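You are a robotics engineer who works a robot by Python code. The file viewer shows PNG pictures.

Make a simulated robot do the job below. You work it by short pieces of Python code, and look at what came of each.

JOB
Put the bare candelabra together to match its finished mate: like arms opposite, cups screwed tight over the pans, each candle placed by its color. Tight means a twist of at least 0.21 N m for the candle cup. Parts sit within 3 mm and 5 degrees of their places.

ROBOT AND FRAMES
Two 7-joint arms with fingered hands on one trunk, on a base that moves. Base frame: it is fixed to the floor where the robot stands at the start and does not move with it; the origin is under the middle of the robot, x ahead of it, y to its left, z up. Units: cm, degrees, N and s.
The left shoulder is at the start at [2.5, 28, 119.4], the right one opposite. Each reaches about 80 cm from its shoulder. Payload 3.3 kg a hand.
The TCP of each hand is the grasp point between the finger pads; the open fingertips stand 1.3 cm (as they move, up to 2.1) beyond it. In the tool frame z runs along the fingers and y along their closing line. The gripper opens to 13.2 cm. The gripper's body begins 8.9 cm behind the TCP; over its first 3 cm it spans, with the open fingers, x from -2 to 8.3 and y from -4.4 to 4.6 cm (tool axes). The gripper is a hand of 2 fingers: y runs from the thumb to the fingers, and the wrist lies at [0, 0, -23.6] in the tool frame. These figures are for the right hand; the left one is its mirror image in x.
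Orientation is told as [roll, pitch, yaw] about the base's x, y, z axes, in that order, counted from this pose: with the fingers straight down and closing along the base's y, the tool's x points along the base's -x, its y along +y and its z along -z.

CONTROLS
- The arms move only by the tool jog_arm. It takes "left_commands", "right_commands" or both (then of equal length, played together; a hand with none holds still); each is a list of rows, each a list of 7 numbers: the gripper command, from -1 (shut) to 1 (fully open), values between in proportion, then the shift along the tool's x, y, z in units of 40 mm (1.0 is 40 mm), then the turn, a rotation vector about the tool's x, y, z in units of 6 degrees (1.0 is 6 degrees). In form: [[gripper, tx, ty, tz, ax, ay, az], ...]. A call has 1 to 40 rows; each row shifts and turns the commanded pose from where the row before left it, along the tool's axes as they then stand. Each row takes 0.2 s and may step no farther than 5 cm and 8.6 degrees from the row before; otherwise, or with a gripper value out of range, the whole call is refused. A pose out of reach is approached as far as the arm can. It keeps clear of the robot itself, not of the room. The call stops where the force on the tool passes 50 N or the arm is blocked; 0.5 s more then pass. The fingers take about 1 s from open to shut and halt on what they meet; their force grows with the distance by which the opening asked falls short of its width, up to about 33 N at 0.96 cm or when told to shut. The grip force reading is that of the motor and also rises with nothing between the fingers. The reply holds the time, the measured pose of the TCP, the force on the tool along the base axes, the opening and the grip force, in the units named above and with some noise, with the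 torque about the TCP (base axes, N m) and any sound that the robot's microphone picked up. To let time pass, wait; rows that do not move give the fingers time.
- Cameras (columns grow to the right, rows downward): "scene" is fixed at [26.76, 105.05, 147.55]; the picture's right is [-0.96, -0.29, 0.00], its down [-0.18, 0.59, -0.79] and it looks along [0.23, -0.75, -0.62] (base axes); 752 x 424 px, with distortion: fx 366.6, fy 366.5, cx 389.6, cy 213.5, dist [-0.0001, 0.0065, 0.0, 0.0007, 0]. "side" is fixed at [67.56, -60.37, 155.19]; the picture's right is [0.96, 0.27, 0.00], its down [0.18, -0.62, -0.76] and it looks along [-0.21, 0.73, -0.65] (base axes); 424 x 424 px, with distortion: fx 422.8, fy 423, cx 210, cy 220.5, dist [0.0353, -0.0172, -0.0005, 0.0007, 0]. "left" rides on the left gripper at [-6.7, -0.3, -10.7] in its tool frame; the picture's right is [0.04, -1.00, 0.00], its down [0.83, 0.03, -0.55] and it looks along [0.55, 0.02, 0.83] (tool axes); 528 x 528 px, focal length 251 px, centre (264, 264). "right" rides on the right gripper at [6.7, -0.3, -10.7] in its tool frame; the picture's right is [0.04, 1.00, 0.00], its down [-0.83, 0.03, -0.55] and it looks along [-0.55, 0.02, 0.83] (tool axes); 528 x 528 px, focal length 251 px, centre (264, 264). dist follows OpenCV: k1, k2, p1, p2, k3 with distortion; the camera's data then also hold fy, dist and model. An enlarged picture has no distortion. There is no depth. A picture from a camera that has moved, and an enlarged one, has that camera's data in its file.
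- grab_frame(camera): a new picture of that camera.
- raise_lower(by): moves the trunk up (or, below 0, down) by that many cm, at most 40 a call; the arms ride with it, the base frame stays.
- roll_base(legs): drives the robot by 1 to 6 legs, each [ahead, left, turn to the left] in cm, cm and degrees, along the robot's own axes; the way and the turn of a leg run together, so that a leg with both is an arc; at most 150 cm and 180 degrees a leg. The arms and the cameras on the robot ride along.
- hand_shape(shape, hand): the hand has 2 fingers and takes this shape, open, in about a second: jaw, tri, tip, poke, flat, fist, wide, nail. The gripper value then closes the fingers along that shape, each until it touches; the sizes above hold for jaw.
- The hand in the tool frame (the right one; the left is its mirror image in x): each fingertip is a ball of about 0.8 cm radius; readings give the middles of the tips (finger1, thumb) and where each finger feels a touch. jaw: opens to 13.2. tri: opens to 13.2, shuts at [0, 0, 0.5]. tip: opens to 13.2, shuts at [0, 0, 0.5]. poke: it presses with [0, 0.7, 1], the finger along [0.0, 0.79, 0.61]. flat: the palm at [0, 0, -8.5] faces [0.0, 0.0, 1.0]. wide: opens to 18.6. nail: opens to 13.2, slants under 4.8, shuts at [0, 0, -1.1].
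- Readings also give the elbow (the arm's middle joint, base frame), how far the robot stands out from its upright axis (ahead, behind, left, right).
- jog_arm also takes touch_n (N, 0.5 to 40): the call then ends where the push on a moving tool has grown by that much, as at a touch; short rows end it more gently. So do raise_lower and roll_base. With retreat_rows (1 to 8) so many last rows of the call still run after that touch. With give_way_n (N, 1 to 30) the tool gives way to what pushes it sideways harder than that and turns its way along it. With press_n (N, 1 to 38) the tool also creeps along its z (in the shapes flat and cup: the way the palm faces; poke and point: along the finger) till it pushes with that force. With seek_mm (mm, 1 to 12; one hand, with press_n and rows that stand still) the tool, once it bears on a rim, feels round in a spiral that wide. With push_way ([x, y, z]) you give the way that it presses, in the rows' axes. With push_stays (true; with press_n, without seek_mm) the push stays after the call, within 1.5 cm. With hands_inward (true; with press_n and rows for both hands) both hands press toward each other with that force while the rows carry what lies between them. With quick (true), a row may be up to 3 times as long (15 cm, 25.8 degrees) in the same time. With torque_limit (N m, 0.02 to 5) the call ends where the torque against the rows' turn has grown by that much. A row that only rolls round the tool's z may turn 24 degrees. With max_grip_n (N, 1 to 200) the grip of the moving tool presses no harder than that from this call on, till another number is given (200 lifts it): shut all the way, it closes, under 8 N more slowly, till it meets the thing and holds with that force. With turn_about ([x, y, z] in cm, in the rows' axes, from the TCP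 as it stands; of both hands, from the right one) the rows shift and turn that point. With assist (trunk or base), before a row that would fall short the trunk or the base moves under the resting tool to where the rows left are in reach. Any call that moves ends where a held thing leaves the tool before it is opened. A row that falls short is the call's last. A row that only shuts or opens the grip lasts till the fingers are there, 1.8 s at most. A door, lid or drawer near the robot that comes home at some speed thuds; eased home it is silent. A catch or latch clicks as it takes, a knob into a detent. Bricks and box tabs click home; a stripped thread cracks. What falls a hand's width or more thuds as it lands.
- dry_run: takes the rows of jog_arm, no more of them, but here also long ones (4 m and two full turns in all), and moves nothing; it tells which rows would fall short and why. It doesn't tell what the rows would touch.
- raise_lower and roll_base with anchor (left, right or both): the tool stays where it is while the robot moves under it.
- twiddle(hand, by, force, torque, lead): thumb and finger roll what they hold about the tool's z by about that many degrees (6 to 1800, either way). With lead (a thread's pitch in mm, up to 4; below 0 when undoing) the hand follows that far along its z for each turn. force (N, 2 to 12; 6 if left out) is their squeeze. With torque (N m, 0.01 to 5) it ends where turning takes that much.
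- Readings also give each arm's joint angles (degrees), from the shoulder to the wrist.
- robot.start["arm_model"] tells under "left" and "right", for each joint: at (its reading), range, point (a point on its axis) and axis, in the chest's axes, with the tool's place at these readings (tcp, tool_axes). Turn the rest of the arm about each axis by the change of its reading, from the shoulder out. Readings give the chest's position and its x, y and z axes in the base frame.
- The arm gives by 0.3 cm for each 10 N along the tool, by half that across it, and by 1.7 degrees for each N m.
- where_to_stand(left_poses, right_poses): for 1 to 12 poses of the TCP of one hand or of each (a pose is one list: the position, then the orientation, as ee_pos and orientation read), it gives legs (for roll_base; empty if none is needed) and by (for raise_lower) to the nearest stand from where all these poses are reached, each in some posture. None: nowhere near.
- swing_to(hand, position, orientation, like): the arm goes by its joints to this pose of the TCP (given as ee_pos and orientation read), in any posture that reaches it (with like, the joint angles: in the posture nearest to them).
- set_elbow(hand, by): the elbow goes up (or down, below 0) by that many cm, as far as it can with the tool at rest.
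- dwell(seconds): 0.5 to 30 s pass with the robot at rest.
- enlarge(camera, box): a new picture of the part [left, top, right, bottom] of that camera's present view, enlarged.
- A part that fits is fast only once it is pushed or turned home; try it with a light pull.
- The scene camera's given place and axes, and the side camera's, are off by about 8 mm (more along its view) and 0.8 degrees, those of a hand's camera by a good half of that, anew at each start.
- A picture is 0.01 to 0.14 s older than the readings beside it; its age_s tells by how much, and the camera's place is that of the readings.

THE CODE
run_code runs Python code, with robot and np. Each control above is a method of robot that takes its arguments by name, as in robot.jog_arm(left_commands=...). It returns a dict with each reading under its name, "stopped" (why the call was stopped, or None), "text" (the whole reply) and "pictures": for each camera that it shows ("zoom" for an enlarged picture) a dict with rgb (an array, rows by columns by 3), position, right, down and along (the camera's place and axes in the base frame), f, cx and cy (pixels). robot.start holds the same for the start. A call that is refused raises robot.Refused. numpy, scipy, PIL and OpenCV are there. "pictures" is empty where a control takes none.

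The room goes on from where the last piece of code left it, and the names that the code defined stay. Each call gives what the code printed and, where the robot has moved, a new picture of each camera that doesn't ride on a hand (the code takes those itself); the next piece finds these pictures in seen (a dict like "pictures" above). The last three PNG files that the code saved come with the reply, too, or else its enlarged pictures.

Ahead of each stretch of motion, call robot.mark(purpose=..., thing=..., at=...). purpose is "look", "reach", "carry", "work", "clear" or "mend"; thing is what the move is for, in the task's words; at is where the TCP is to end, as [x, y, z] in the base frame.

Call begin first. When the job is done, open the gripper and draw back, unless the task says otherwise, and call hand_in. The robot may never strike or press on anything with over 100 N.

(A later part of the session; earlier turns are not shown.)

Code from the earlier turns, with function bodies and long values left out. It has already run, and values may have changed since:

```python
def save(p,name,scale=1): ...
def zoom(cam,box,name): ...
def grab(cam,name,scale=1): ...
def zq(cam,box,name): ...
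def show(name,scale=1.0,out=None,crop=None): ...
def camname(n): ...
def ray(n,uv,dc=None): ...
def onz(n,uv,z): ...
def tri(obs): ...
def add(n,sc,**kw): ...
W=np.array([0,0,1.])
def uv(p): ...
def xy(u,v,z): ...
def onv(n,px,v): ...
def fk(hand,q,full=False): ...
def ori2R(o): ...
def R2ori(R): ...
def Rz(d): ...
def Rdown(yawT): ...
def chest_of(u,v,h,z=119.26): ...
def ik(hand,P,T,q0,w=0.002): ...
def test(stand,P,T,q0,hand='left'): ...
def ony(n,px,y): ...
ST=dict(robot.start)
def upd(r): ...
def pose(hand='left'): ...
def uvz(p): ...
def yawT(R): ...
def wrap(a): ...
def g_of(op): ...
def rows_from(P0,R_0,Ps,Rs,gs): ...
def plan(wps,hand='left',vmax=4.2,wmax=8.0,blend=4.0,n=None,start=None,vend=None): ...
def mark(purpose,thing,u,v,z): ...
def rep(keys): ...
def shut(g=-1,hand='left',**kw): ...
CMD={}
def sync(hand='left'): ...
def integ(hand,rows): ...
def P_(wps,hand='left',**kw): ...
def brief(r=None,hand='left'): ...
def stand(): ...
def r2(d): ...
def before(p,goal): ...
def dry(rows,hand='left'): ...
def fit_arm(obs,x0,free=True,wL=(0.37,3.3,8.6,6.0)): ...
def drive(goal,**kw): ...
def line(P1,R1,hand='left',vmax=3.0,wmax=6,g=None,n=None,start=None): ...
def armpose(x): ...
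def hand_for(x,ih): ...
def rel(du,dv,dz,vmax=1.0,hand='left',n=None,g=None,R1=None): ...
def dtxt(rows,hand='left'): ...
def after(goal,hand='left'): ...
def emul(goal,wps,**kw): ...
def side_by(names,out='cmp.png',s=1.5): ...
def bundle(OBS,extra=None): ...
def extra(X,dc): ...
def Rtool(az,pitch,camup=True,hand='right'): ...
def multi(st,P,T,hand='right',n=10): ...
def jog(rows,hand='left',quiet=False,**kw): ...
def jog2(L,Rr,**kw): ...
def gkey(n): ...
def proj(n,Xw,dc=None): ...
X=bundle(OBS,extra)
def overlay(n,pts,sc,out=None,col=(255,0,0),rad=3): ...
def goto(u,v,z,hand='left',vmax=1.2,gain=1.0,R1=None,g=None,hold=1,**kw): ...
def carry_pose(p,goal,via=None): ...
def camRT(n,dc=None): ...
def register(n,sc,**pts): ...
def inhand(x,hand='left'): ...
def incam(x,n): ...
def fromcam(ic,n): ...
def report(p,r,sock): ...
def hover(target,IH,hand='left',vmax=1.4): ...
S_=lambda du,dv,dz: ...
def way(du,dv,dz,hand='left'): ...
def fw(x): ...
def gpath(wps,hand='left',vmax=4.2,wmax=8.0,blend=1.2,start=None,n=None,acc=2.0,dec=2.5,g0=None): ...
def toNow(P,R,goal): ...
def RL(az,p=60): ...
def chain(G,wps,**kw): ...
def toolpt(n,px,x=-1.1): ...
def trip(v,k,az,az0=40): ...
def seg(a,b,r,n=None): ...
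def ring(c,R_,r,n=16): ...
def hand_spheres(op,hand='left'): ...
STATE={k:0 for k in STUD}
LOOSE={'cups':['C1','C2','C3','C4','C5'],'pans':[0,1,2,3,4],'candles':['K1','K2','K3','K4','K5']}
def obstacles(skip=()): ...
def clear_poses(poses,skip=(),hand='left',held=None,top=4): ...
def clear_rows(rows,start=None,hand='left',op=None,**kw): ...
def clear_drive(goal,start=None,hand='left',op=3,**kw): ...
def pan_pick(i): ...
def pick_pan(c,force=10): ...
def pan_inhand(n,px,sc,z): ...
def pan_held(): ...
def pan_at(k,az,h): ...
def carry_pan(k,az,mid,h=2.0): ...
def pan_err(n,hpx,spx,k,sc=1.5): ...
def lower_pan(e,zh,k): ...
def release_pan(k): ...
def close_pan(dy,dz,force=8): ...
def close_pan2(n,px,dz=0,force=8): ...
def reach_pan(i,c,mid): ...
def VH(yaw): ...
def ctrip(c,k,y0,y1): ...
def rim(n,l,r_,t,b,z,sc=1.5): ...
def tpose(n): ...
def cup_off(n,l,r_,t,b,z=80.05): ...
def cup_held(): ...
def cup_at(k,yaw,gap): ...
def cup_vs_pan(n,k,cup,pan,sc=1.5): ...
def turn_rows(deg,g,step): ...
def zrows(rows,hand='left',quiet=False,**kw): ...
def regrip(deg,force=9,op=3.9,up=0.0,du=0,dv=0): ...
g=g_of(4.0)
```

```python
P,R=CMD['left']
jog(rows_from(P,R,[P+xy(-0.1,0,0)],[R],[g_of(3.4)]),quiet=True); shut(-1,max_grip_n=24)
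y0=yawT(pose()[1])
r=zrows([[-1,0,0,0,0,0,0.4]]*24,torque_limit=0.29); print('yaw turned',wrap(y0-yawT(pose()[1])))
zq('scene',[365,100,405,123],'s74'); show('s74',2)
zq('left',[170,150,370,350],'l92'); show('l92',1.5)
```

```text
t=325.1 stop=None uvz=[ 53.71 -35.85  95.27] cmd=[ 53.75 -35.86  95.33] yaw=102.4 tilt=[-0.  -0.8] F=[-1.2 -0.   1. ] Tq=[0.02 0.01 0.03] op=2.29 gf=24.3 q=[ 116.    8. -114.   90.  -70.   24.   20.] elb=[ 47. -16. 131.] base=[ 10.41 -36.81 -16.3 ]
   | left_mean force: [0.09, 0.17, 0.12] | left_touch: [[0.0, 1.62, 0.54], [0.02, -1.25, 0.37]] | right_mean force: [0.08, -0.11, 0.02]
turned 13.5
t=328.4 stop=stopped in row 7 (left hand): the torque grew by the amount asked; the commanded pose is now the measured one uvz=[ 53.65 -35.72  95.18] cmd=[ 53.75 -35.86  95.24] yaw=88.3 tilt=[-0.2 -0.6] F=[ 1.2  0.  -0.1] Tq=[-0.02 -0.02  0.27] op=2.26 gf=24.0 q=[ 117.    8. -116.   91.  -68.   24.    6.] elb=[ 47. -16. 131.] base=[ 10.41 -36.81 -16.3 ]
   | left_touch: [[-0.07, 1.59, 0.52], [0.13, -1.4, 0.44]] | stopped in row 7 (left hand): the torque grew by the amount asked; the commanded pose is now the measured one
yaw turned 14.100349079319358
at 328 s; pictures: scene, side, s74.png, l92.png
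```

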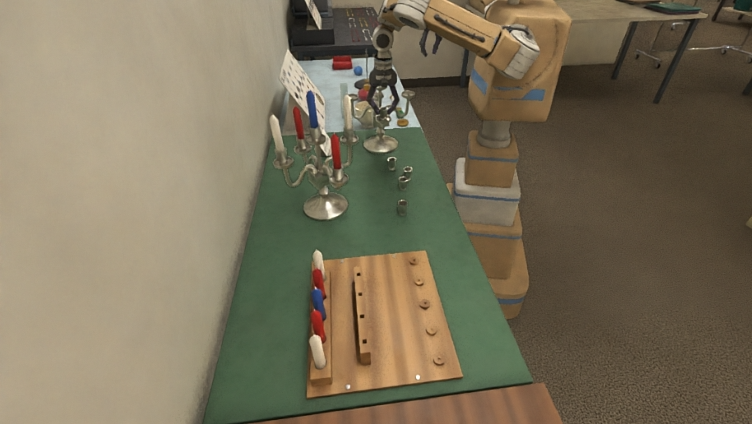

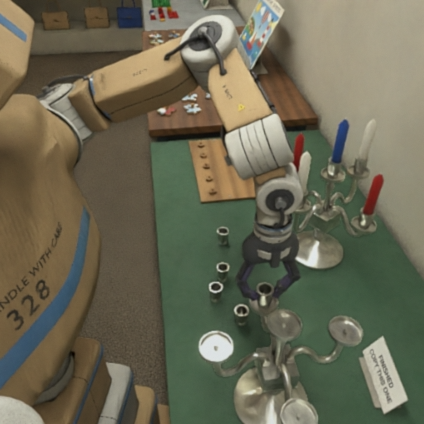

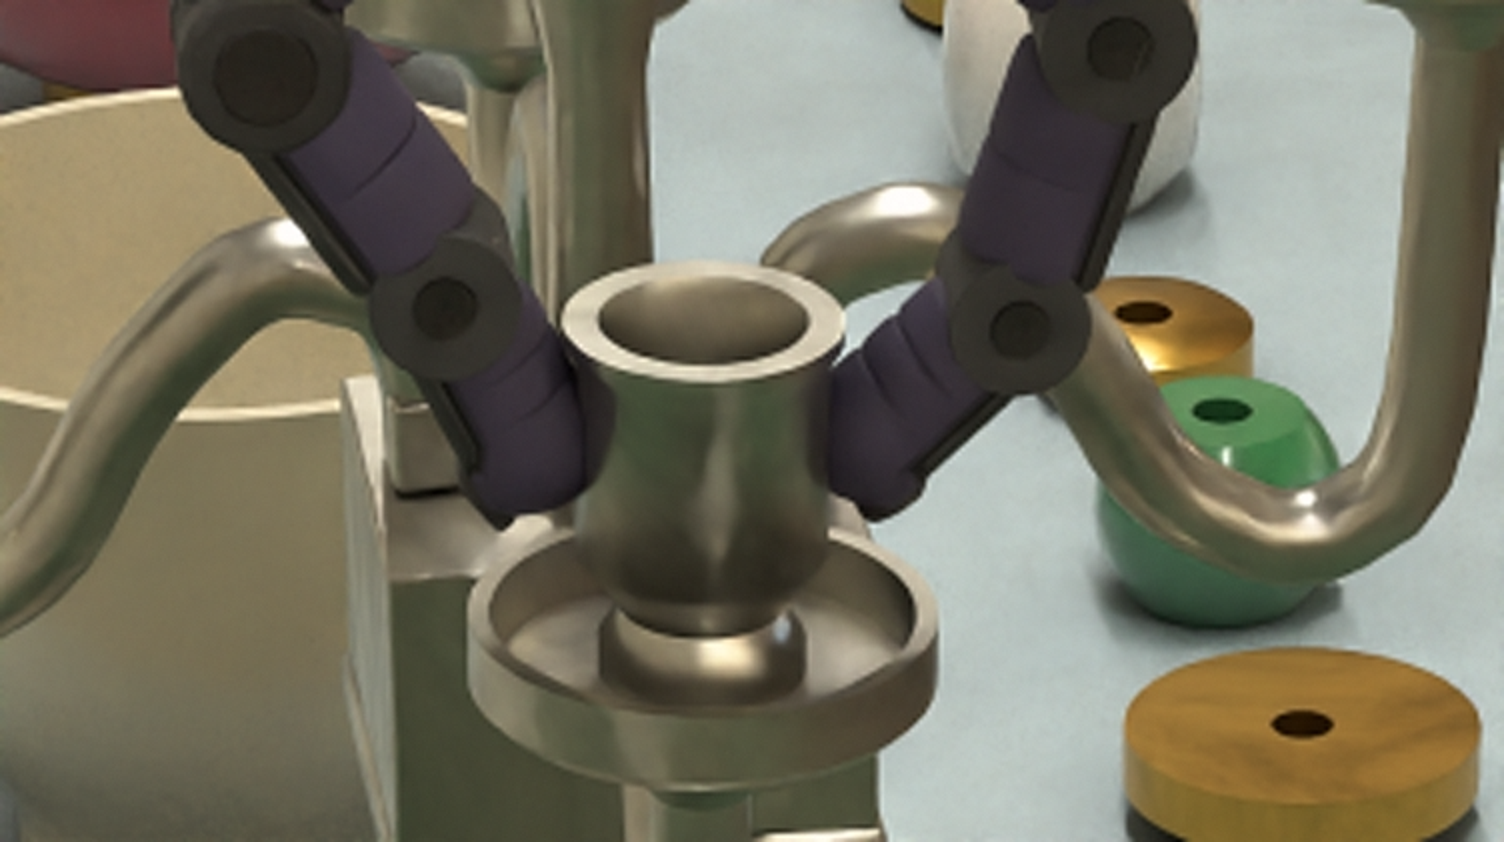

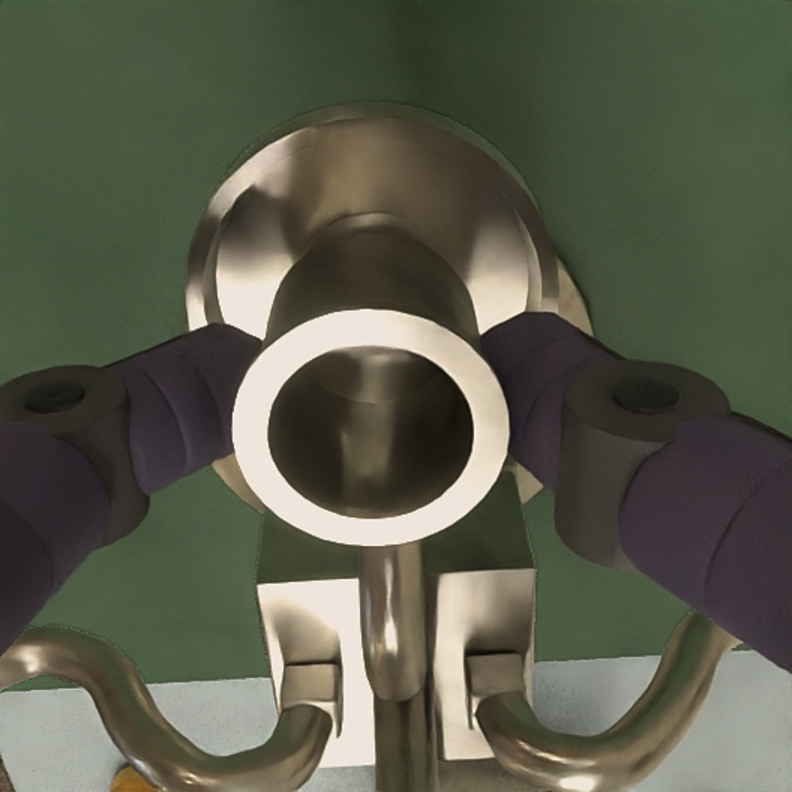

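```python
def release_cup(k):
    mark('clear','cup',*uvz(CMD['left'][0]+W*4))
    jog([[g_of(3.4),0,0,0,0,0,0],[g_of(4.2),0,0,0,0,0,0]],quiet=True); STATE[k]=2; sync()
def reach_cup(c,yaw,mid,off=(0.1,-0.2,-0.1)):
    P,R=CMD['left']; p=uvz(X[c]); g=g_of(5.0); Pt=xy(p[0]+off[0],p[1]+off[1],79.33+off[2])
    w=[(P+W*3.5,R,g_of(4.3),2.5)]+[(xy(*m[:3]),VH(m[3]),g) for m in mid]+[(Pt+W*7,VH(yaw),g),(Pt+W*2.6,VH(yaw),g,3.2),(Pt,VH(yaw),g,1.5)]
    rows=gpath(w,blend=1.3); print(len(rows),clear_rows(rows))
    return rows+[[g,0,0,0,0,0,0]],Pt
release_cup('left')
rows,Pt=reach_cup('C2',90,[(53,-26,99,90)])
mark('reach','cup 2',*uvz(Pt))
if dry(rows):
    jog(rows); zq('left',[170,150,370,350],'l93'); show('l93',1.5)
    zq('side',[240,275,300,335],'d75'); show('d75',2)
```

```text
16 [('top_left', 0.5), ('C2', 0.9), ('tube_left', 3.8), ('model', 4.2)]
t=334.0 stop=None uvz=[52.19 -1.75 79.23] cmd=[51.92 -1.87 79.23] yaw=89.9 tilt=[-0.  -0.1] F=[ 0.4 -0.4 -0.4] Tq=[ 0.   -0.02  0.01] op=4.69 gf=0.1 q=[  98.   69. -124.  108.  -63.   -6.  -37.] elb=[ 40.  12. 119.] base=[ 10.41 -36.81 -16.3 ]
at 334 s; pictures: scene, side, l93.png, d75.png
```

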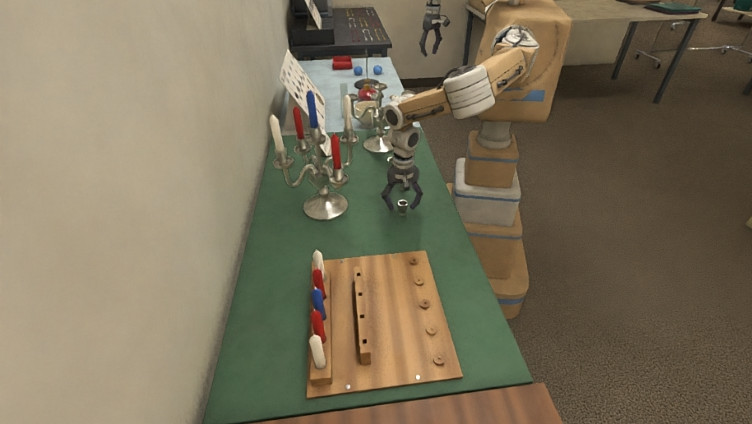

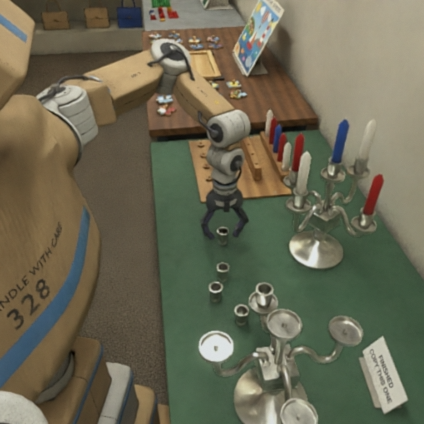

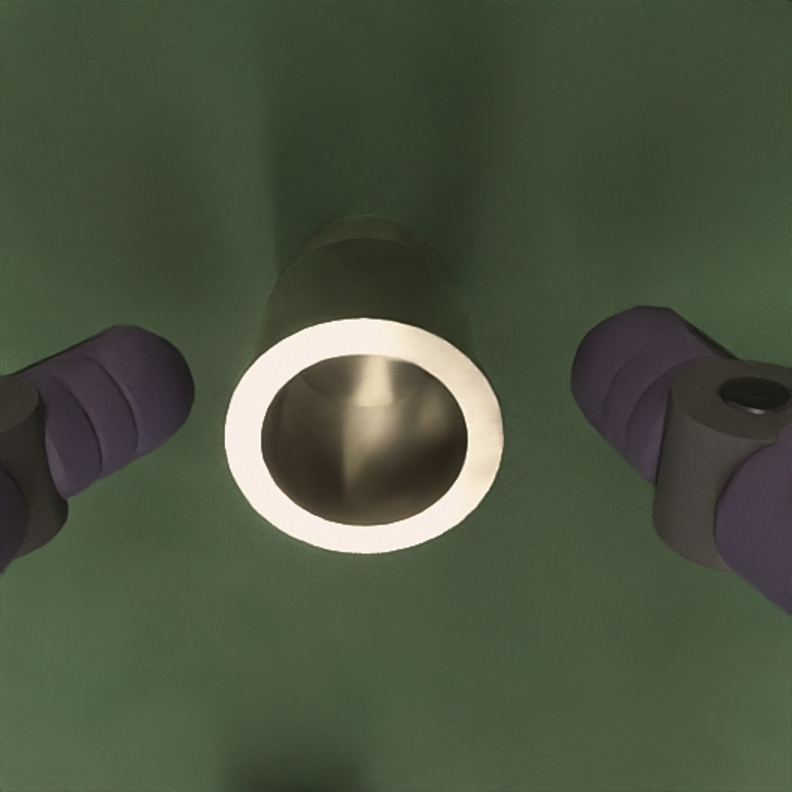

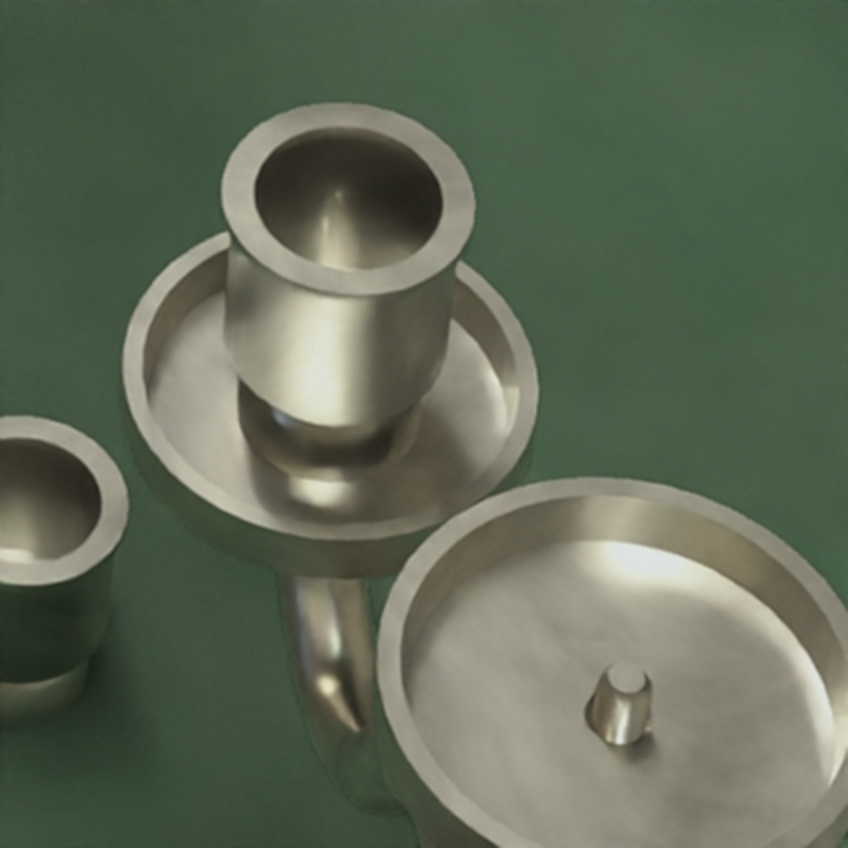

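```python
def cup_tool(n,l,r_,t,b,sc=1.5):
    """rim centre in the tool frame, depth from its known diameter"""
    Pm,Rm=tpose(n); cx=(l+r_)/2; cy=(t+b)/2; out=[]
    def at(zt):
        q=[]
        for px in ((l,cy),(r_,cy),(cx,t),(cx,b)):
            o,d=ray(n,np.array(px)/sc); o=Rm.T@(o-Pm); d=Rm.T@d; q.append(o+d*(zt-o[2])/d[2])
        return q
    q=at(-0.78); dia=(np.linalg.norm(q[0]-q[1])*2+np.linalg.norm(q[2]-q[3]))/3; zt=-10.4+(10.4-0.78)*3.215/dia; q=at(zt)
    return np.array([(q[2][0]+q[3][0])/2,(q[0][1]+q[1][1])/2,zt])
REFC=np.array([-0.06,0.05,-0.78])
print(cup_tool('l82',236,513,308,546).round(2),cup_tool('l83',241,519,309,547).round(2),cup_tool('l92',232,510,309,546).round(2))
def grab_cup(n,px,force=16,gain=0.9):
    e=cup_tool(n,*px)-REFC; print('offset in tool',e.round(2)); P,R=CMD['left']
    if abs(e[2])<0.25: e[2]=0
    jog(rows_from(P,R,[P+R@e*gain],[R],[g_of(3.9)]),quiet=True); return shut(-1,max_grip_n=force)
r=grab_cup('l93',(225,504,318,554))
zq('left',[170,150,370,350],'l94'); show('l94',1.5)
LOOSE['cups'].remove('C2'); CUP=REFC.copy()
def carry_cup(k,yaw,mid,off=(0.0,-0.1,0)):
    P,R=CMD['left']; Pt,Rt=cup_at(k,yaw,0.7); Pa=Pt+xy(*off)
    rows=gpath([(P+W*5,R,-1,2.5)]+[(xy(*m[:3]),VH(m[3]),-1) for m in mid]+[(Pa+W*2.5,Rt,-1,3.5),(Pa,Rt,-1,1.8)],blend=1.3)
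    print(len(rows),clear_rows(rows,op=2.5,held=cup_held(),skip=('top_'+k,)))
    return rows+[[-1,0,0,0,0,0,0]],Pt
rows,Pt=carry_cup('front',185,[(48,-22,101,135)]); print(dtxt(rows))
```

```text
[-0.08  0.1  -0.77] [-0.09  0.03 -0.8 ] [-0.09  0.14 -0.78]
offset in tool [ 0.04  0.16 -0.09]
t=335.7 stop=None uvz=[52.11 -1.83 79.03] cmd=[51.77 -1.9  79.23] yaw=89.9 tilt=[-0.  -0.1] F=[ 0.3 -0.3 -0.5] Tq=[-0.01 -0.01 -0.01] op=2.82 gf=15.7 q=[  98.   69. -124.  109.  -63.   -6.  -36.] elb=[ 40.  12. 119.] base=[ 10.41 -36.81 -16.3 ]
   | left_mean force: [-0.1, -0.09, 0.07] | left_touch: [[-0.06, 1.31, 0.34], [0.0, -1.6, 0.35]] | right_mean force: [-0.32, -0.04, -0.06]
20 [('tube_front', 2.2), ('top_centre', 4.7), ('top_left', 5.7), ('stem', 6.4)]
every row is in reach
at 336 s; pictures: scene, side, l94.png
```

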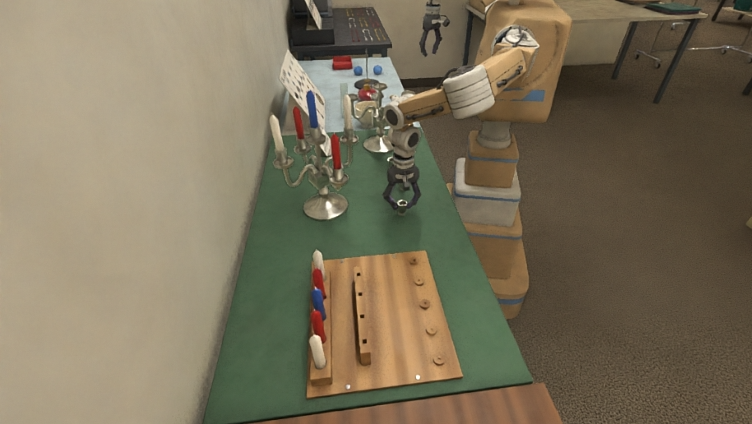

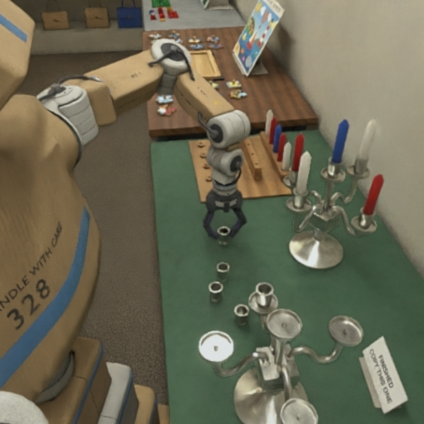

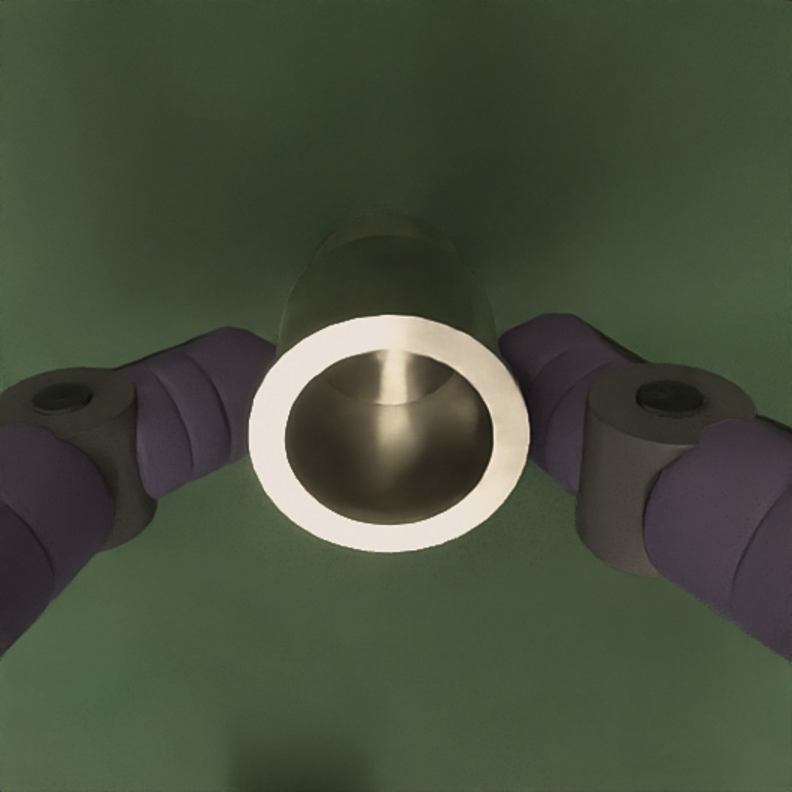

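```python
mark('carry','cup 2',*uvz(Pt-W*1.2))
r=jog(rows)
zq('left',[170,150,370,350],'l95'); show('l95',1.5)
zq('scene',[388,81,428,104],'s76'); show('s76',2)
```

```text
t=340.8 stop=None uvz=[ 43.02 -46.21 101.16] cmd=[ 42.93 -46.33 101.01] yaw=-175.0 tilt=[-0.2 -0.2] F=[ 0.8  0.2 -0.4] Tq=[-0.02  0.01  0.  ] op=2.82 gf=15.9 q=[ 125.  -11. -105.   85.  -71.   34.  120.] elb=[ 41. -25. 134.] base=[ 10.41 -36.81 -16.3 ]
   | left_touch: [[0.06, 1.28, 0.36], [0.09, -1.57, 0.36]]
at 341 s; pictures: scene, side, l95.png, s76.png
```

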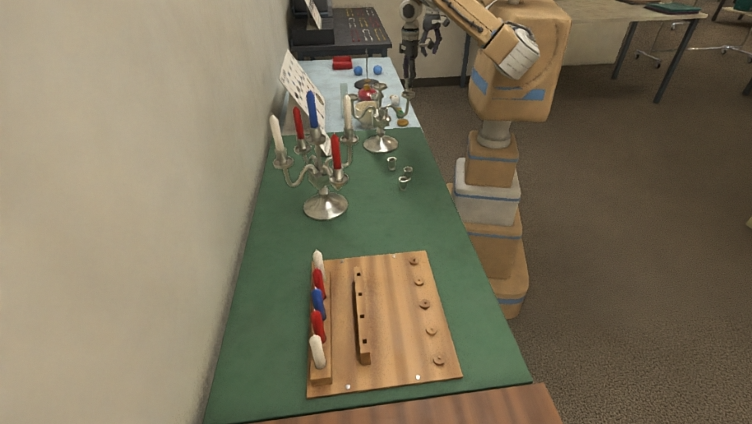

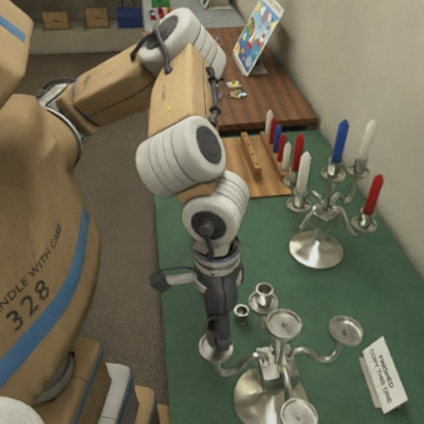

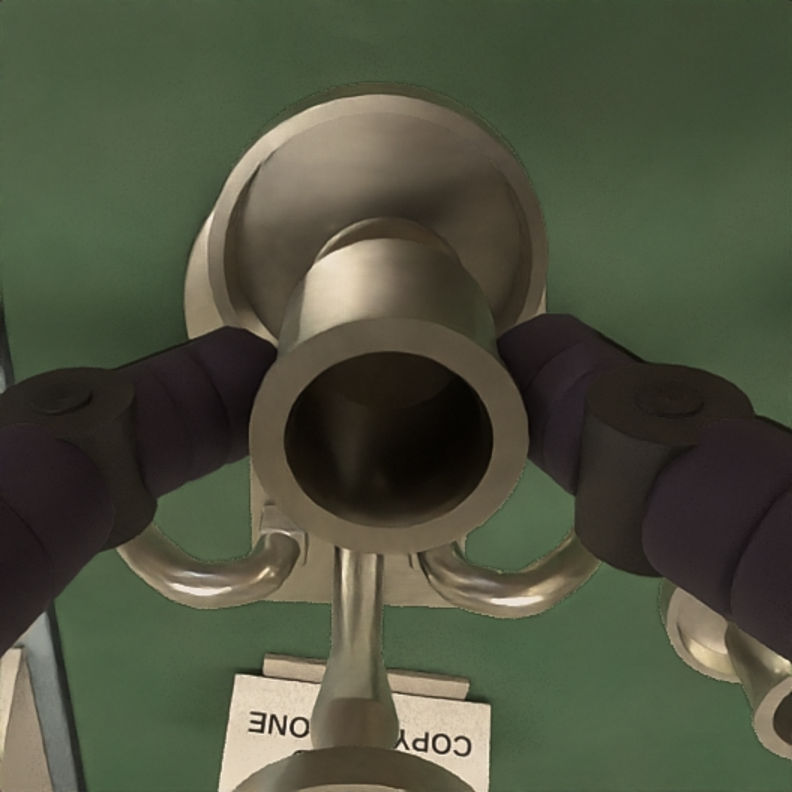

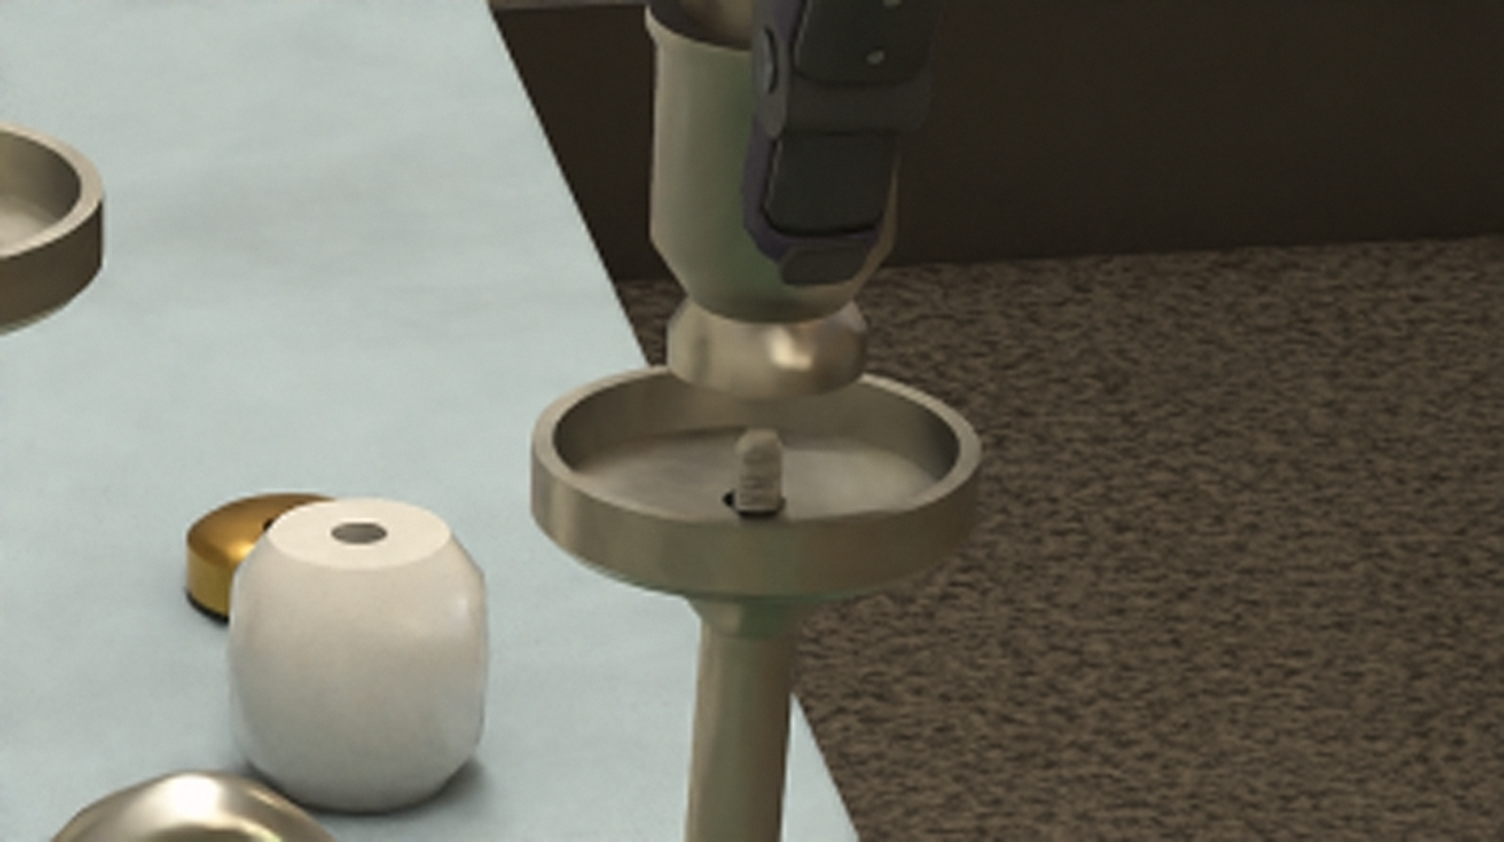

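```python
CUP=cup_tool('l95',249,529,318,554); print(CUP.round(2))
e=cup_vs_pan('l95','front',(249,529,318,554),[(208,250),(548,245),(378,95)])
du=(0.06+0.18*e[1])/0.98; print(du)
jog(rel(du,e[1],-0.55,n=2)+[[-1,0,0,0,0,0,0]])
zq('left',[170,150,370,350],'l96'); show('l96',1.5)
zq('scene',[388,81,428,104],'s77'); show('s77',2)
```

```text
[-0.03 -0.07 -0.89]
rim centre [ 42.85 -46.25 101.84] dia 3.21 3.24
cup in tool [-0.03 -0.06 -0.89] pan dia 5.37 pan centre [ 42.95 -46.36  96.57] foot [ 42.87 -46.26  97.59] pan-foot [ 0.08 -0.1   0.  ] gap 0.75
0.04331456892080505
t=341.4 stop=None uvz=[ 43.14 -46.29 100.51] cmd=[ 42.98 -46.43 100.46] yaw=-175.0 tilt=[-0.1 -0.2] F=[ 0.8  0.4 -0.1] Tq=[-0.   -0.01  0.02] op=2.82 gf=15.8 q=[ 124.  -11. -105.   85.  -70.   34.  120.] elb=[ 41. -25. 134.] base=[ 10.41 -36.81 -16.3 ]
   | left_touch: [[0.01, 1.32, 0.35], [0.02, -1.62, 0.28]]
at 341 s; pictures: scene, side, l96.png, s77.png
```

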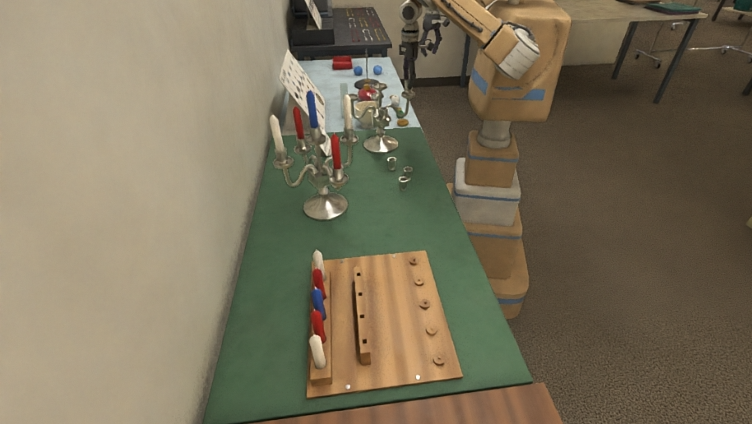

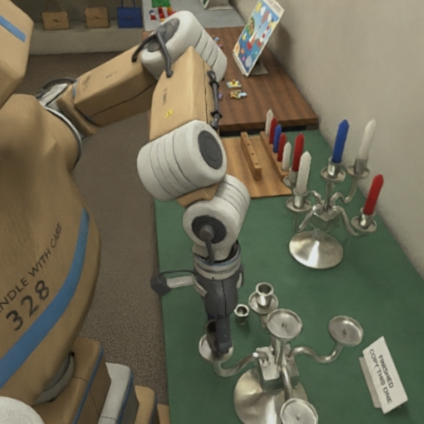

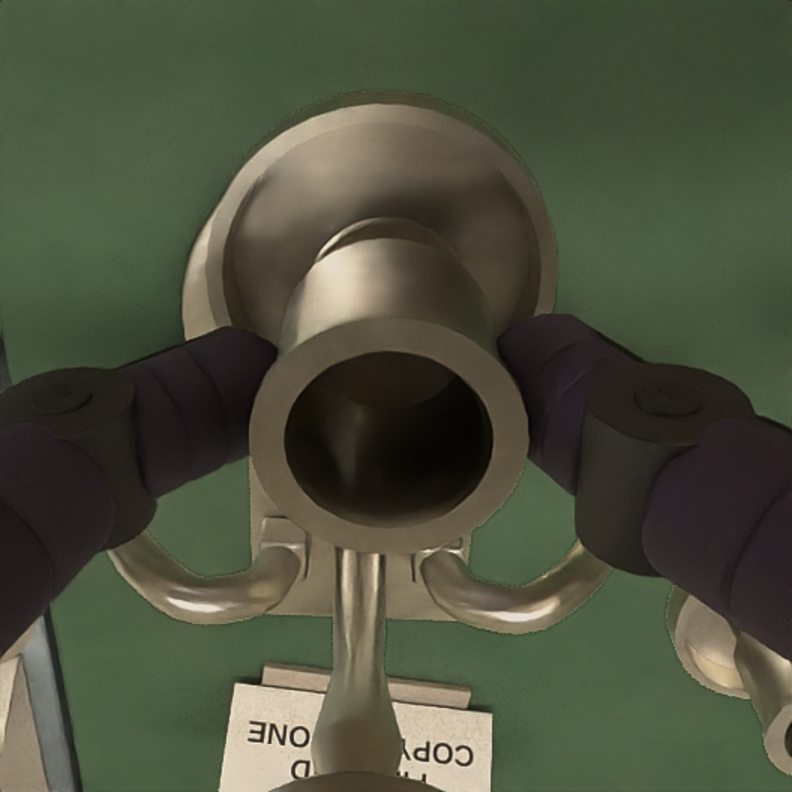

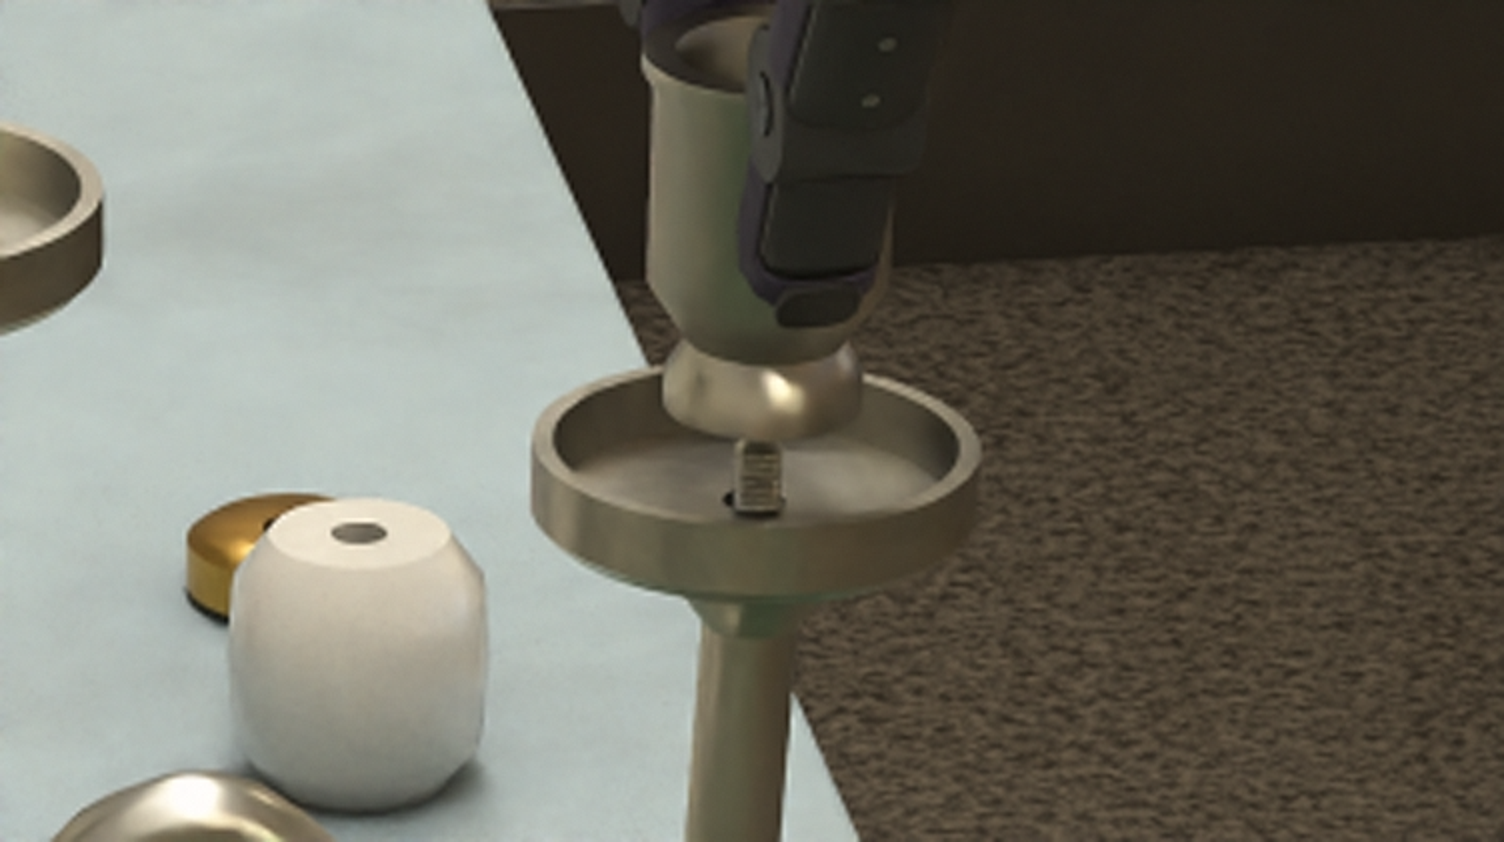

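```python
def lower_cup(du,dv,gap=0.35):
    P,R=CMD['left']; z0=pose()[0][2]
    hs=list(np.linspace(0,gap+0.5,5)[1:])+[gap+0.5+0.1*i for i in range(1,5)]
    Ps=[P+xy(du,dv,-h) for h in hs]
    r=jog(rows_from(P,R,Ps,[R]*len(Ps),[-1]*len(Ps)),touch_n=2.0); print('sank',round(z0-pose()[0][2],2)); return r
mark('work','cup 2 onto the front stud',43.1,-46.3,99.3)
lower_cup(0.03,-0.05)
zq('left',[170,150,370,350],'l97'); show('l97',1.5)
zq('scene',[388,81,428,104],'s78'); show('s78',2)
```

```text
t=343.3 stop=stopped in row 7 (left hand): the force on the tool changed by as much as was asked; the commanded pose now lies on the row's line, as far along as the tool got uvz=[ 43.11 -46.34  99.48] cmd=[ 43.01 -46.48  99.48] yaw=-175.0 tilt=[-0.1 -0.2] F=[-0.3 -0.3  1.5] Tq=[ 0.02  0.   -0.01] op=2.85 gf=16.2 q=[ 123.  -11. -106.   86.  -70.   32.  120.] elb=[ 42. -25. 133.] base=[ 10.41 -36.81 -16.3 ]
   | left_touch: [[0.02, 1.28, 0.4], [-0.01, -1.62, 0.42]] | stopped in row 7 (left hand): the force on the tool changed by as much as was asked; the commanded pose now lies on the row's line, as far along as the tool got
sank 1.03
at 343 s; pictures: scene, side, l97.png, s78.png
```

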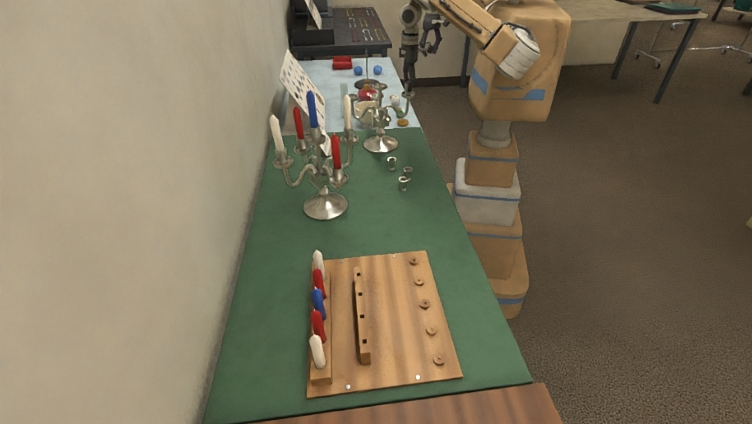

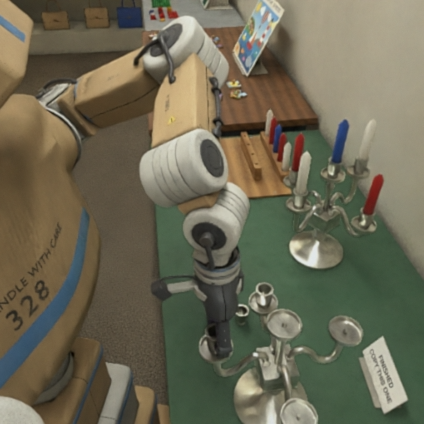

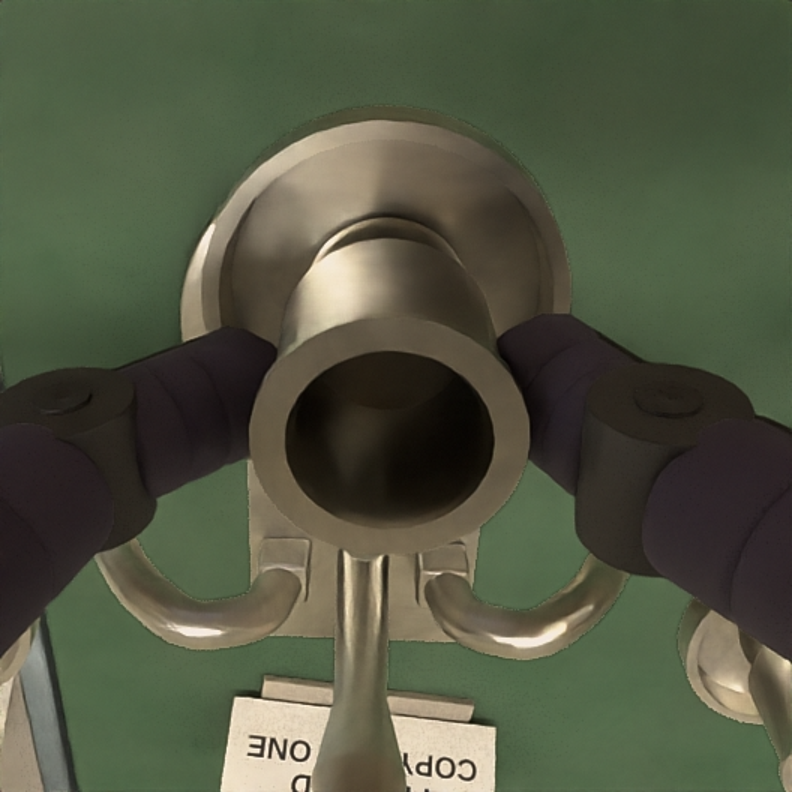

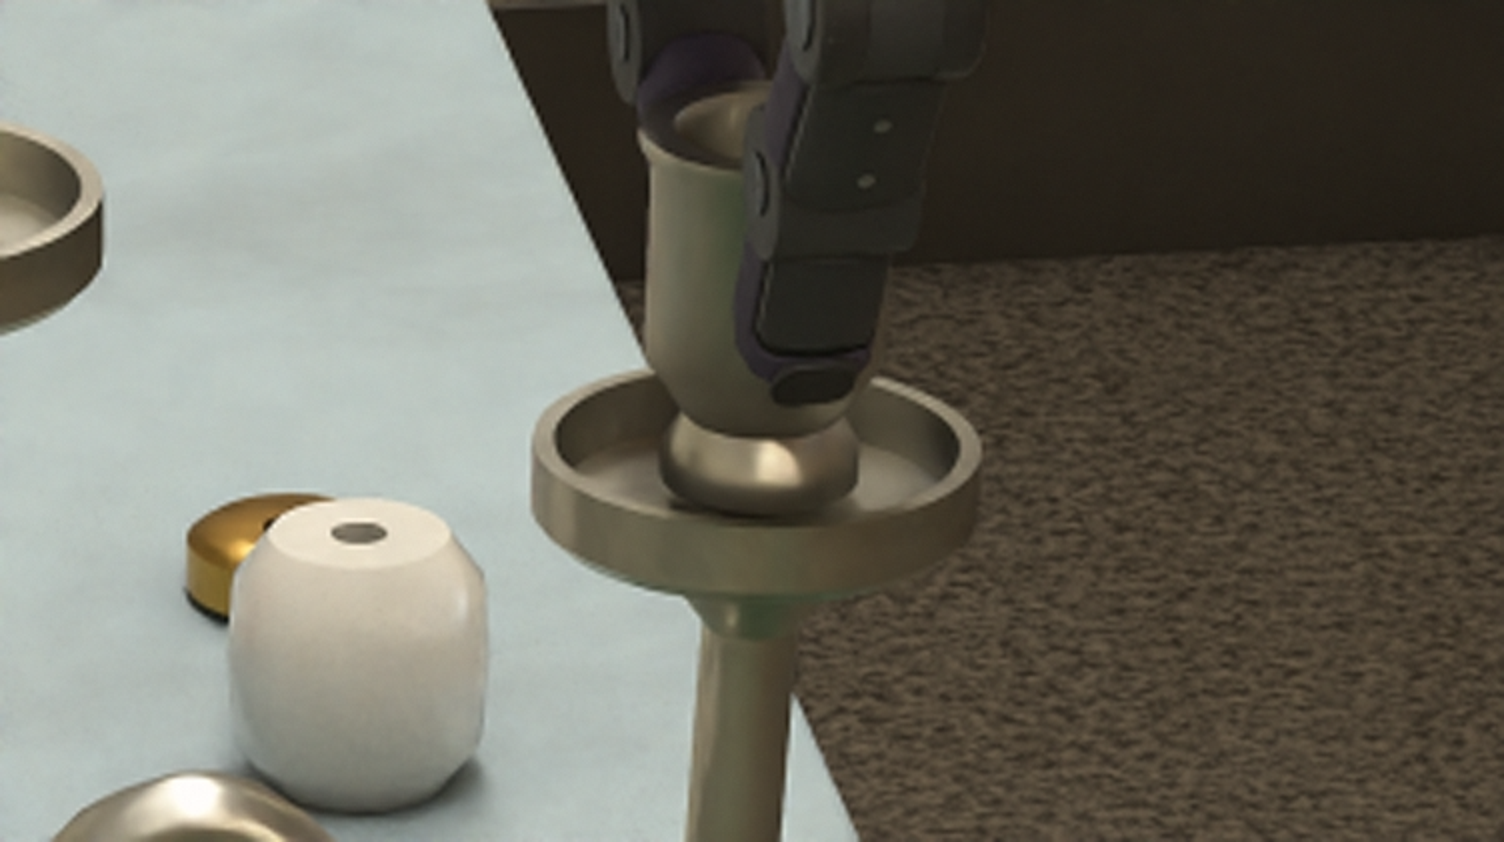

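```python
def j7(): return ST['left_joint angles'][6]
def stroke(deg,step=20,tl=0.10,dy=0):
    rows=turn_rows(deg,-1,step)
    if dy: rows=[[-1,0,dy/4,0,0,0,0.5]]+turn_rows(deg-3,-1,step)
    t=dtxt(rows)
    if not t.startswith('every'): print(t); return None
    y0=yawT(pose()[1]); Pc,Rc=CMD['left']
    r=zrows(rows,press_n=2.2,torque_limit=tl,max_grip_n=9)
    if dy: CMD['left']=(CMD['left'][0]+Rc[:,1]*dy,CMD['left'][1])
    got=deg if not r['stopped'] else (y0-yawT(pose()[1]))%360
    TOT[0]+=got; print('total',round(TOT[0])); return r
TOT=[0]
mark('work','cup 2: screw it down',43.1,-46.35,99.3)
r=stroke(285,dy=-0.1)
zq('left',[170,150,370,350],'l98'); show('l98',1.5)
zq('scene',[388,81,428,104],'s79'); show('s79',2)
```

```text
turned 229.7
t=347.0 stop=stopped in row 16 (left hand): the arm was blocked (arm near the robot's body); the commanded pose is now the measured one uvz=[ 43.03 -46.3   99.48] cmd=[ 43.01 -46.48  99.48] yaw=-56.6 tilt=[ 0.3 -0.1] F=[-0.8 -0.2  0.7] Tq=[-0.01  0.02 -0.05] op=2.71 gf=9.0 q=[ 135.  -15. -122.   91.  -45.   41. -110.] elb=[ 38. -25. 137.] base=[ 10.41 -36.81 -16.3 ]
   | left_touch: [[0.06, 1.26, 0.38], [0.02, -1.55, 0.39]] | stops so far: 1 | stopped in row 16 (left hand): the arm was blocked (arm near the robot's body); the commanded pose is now the measured one
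total 242
at 347 s; pictures: scene, side, l98.png, s79.png
```

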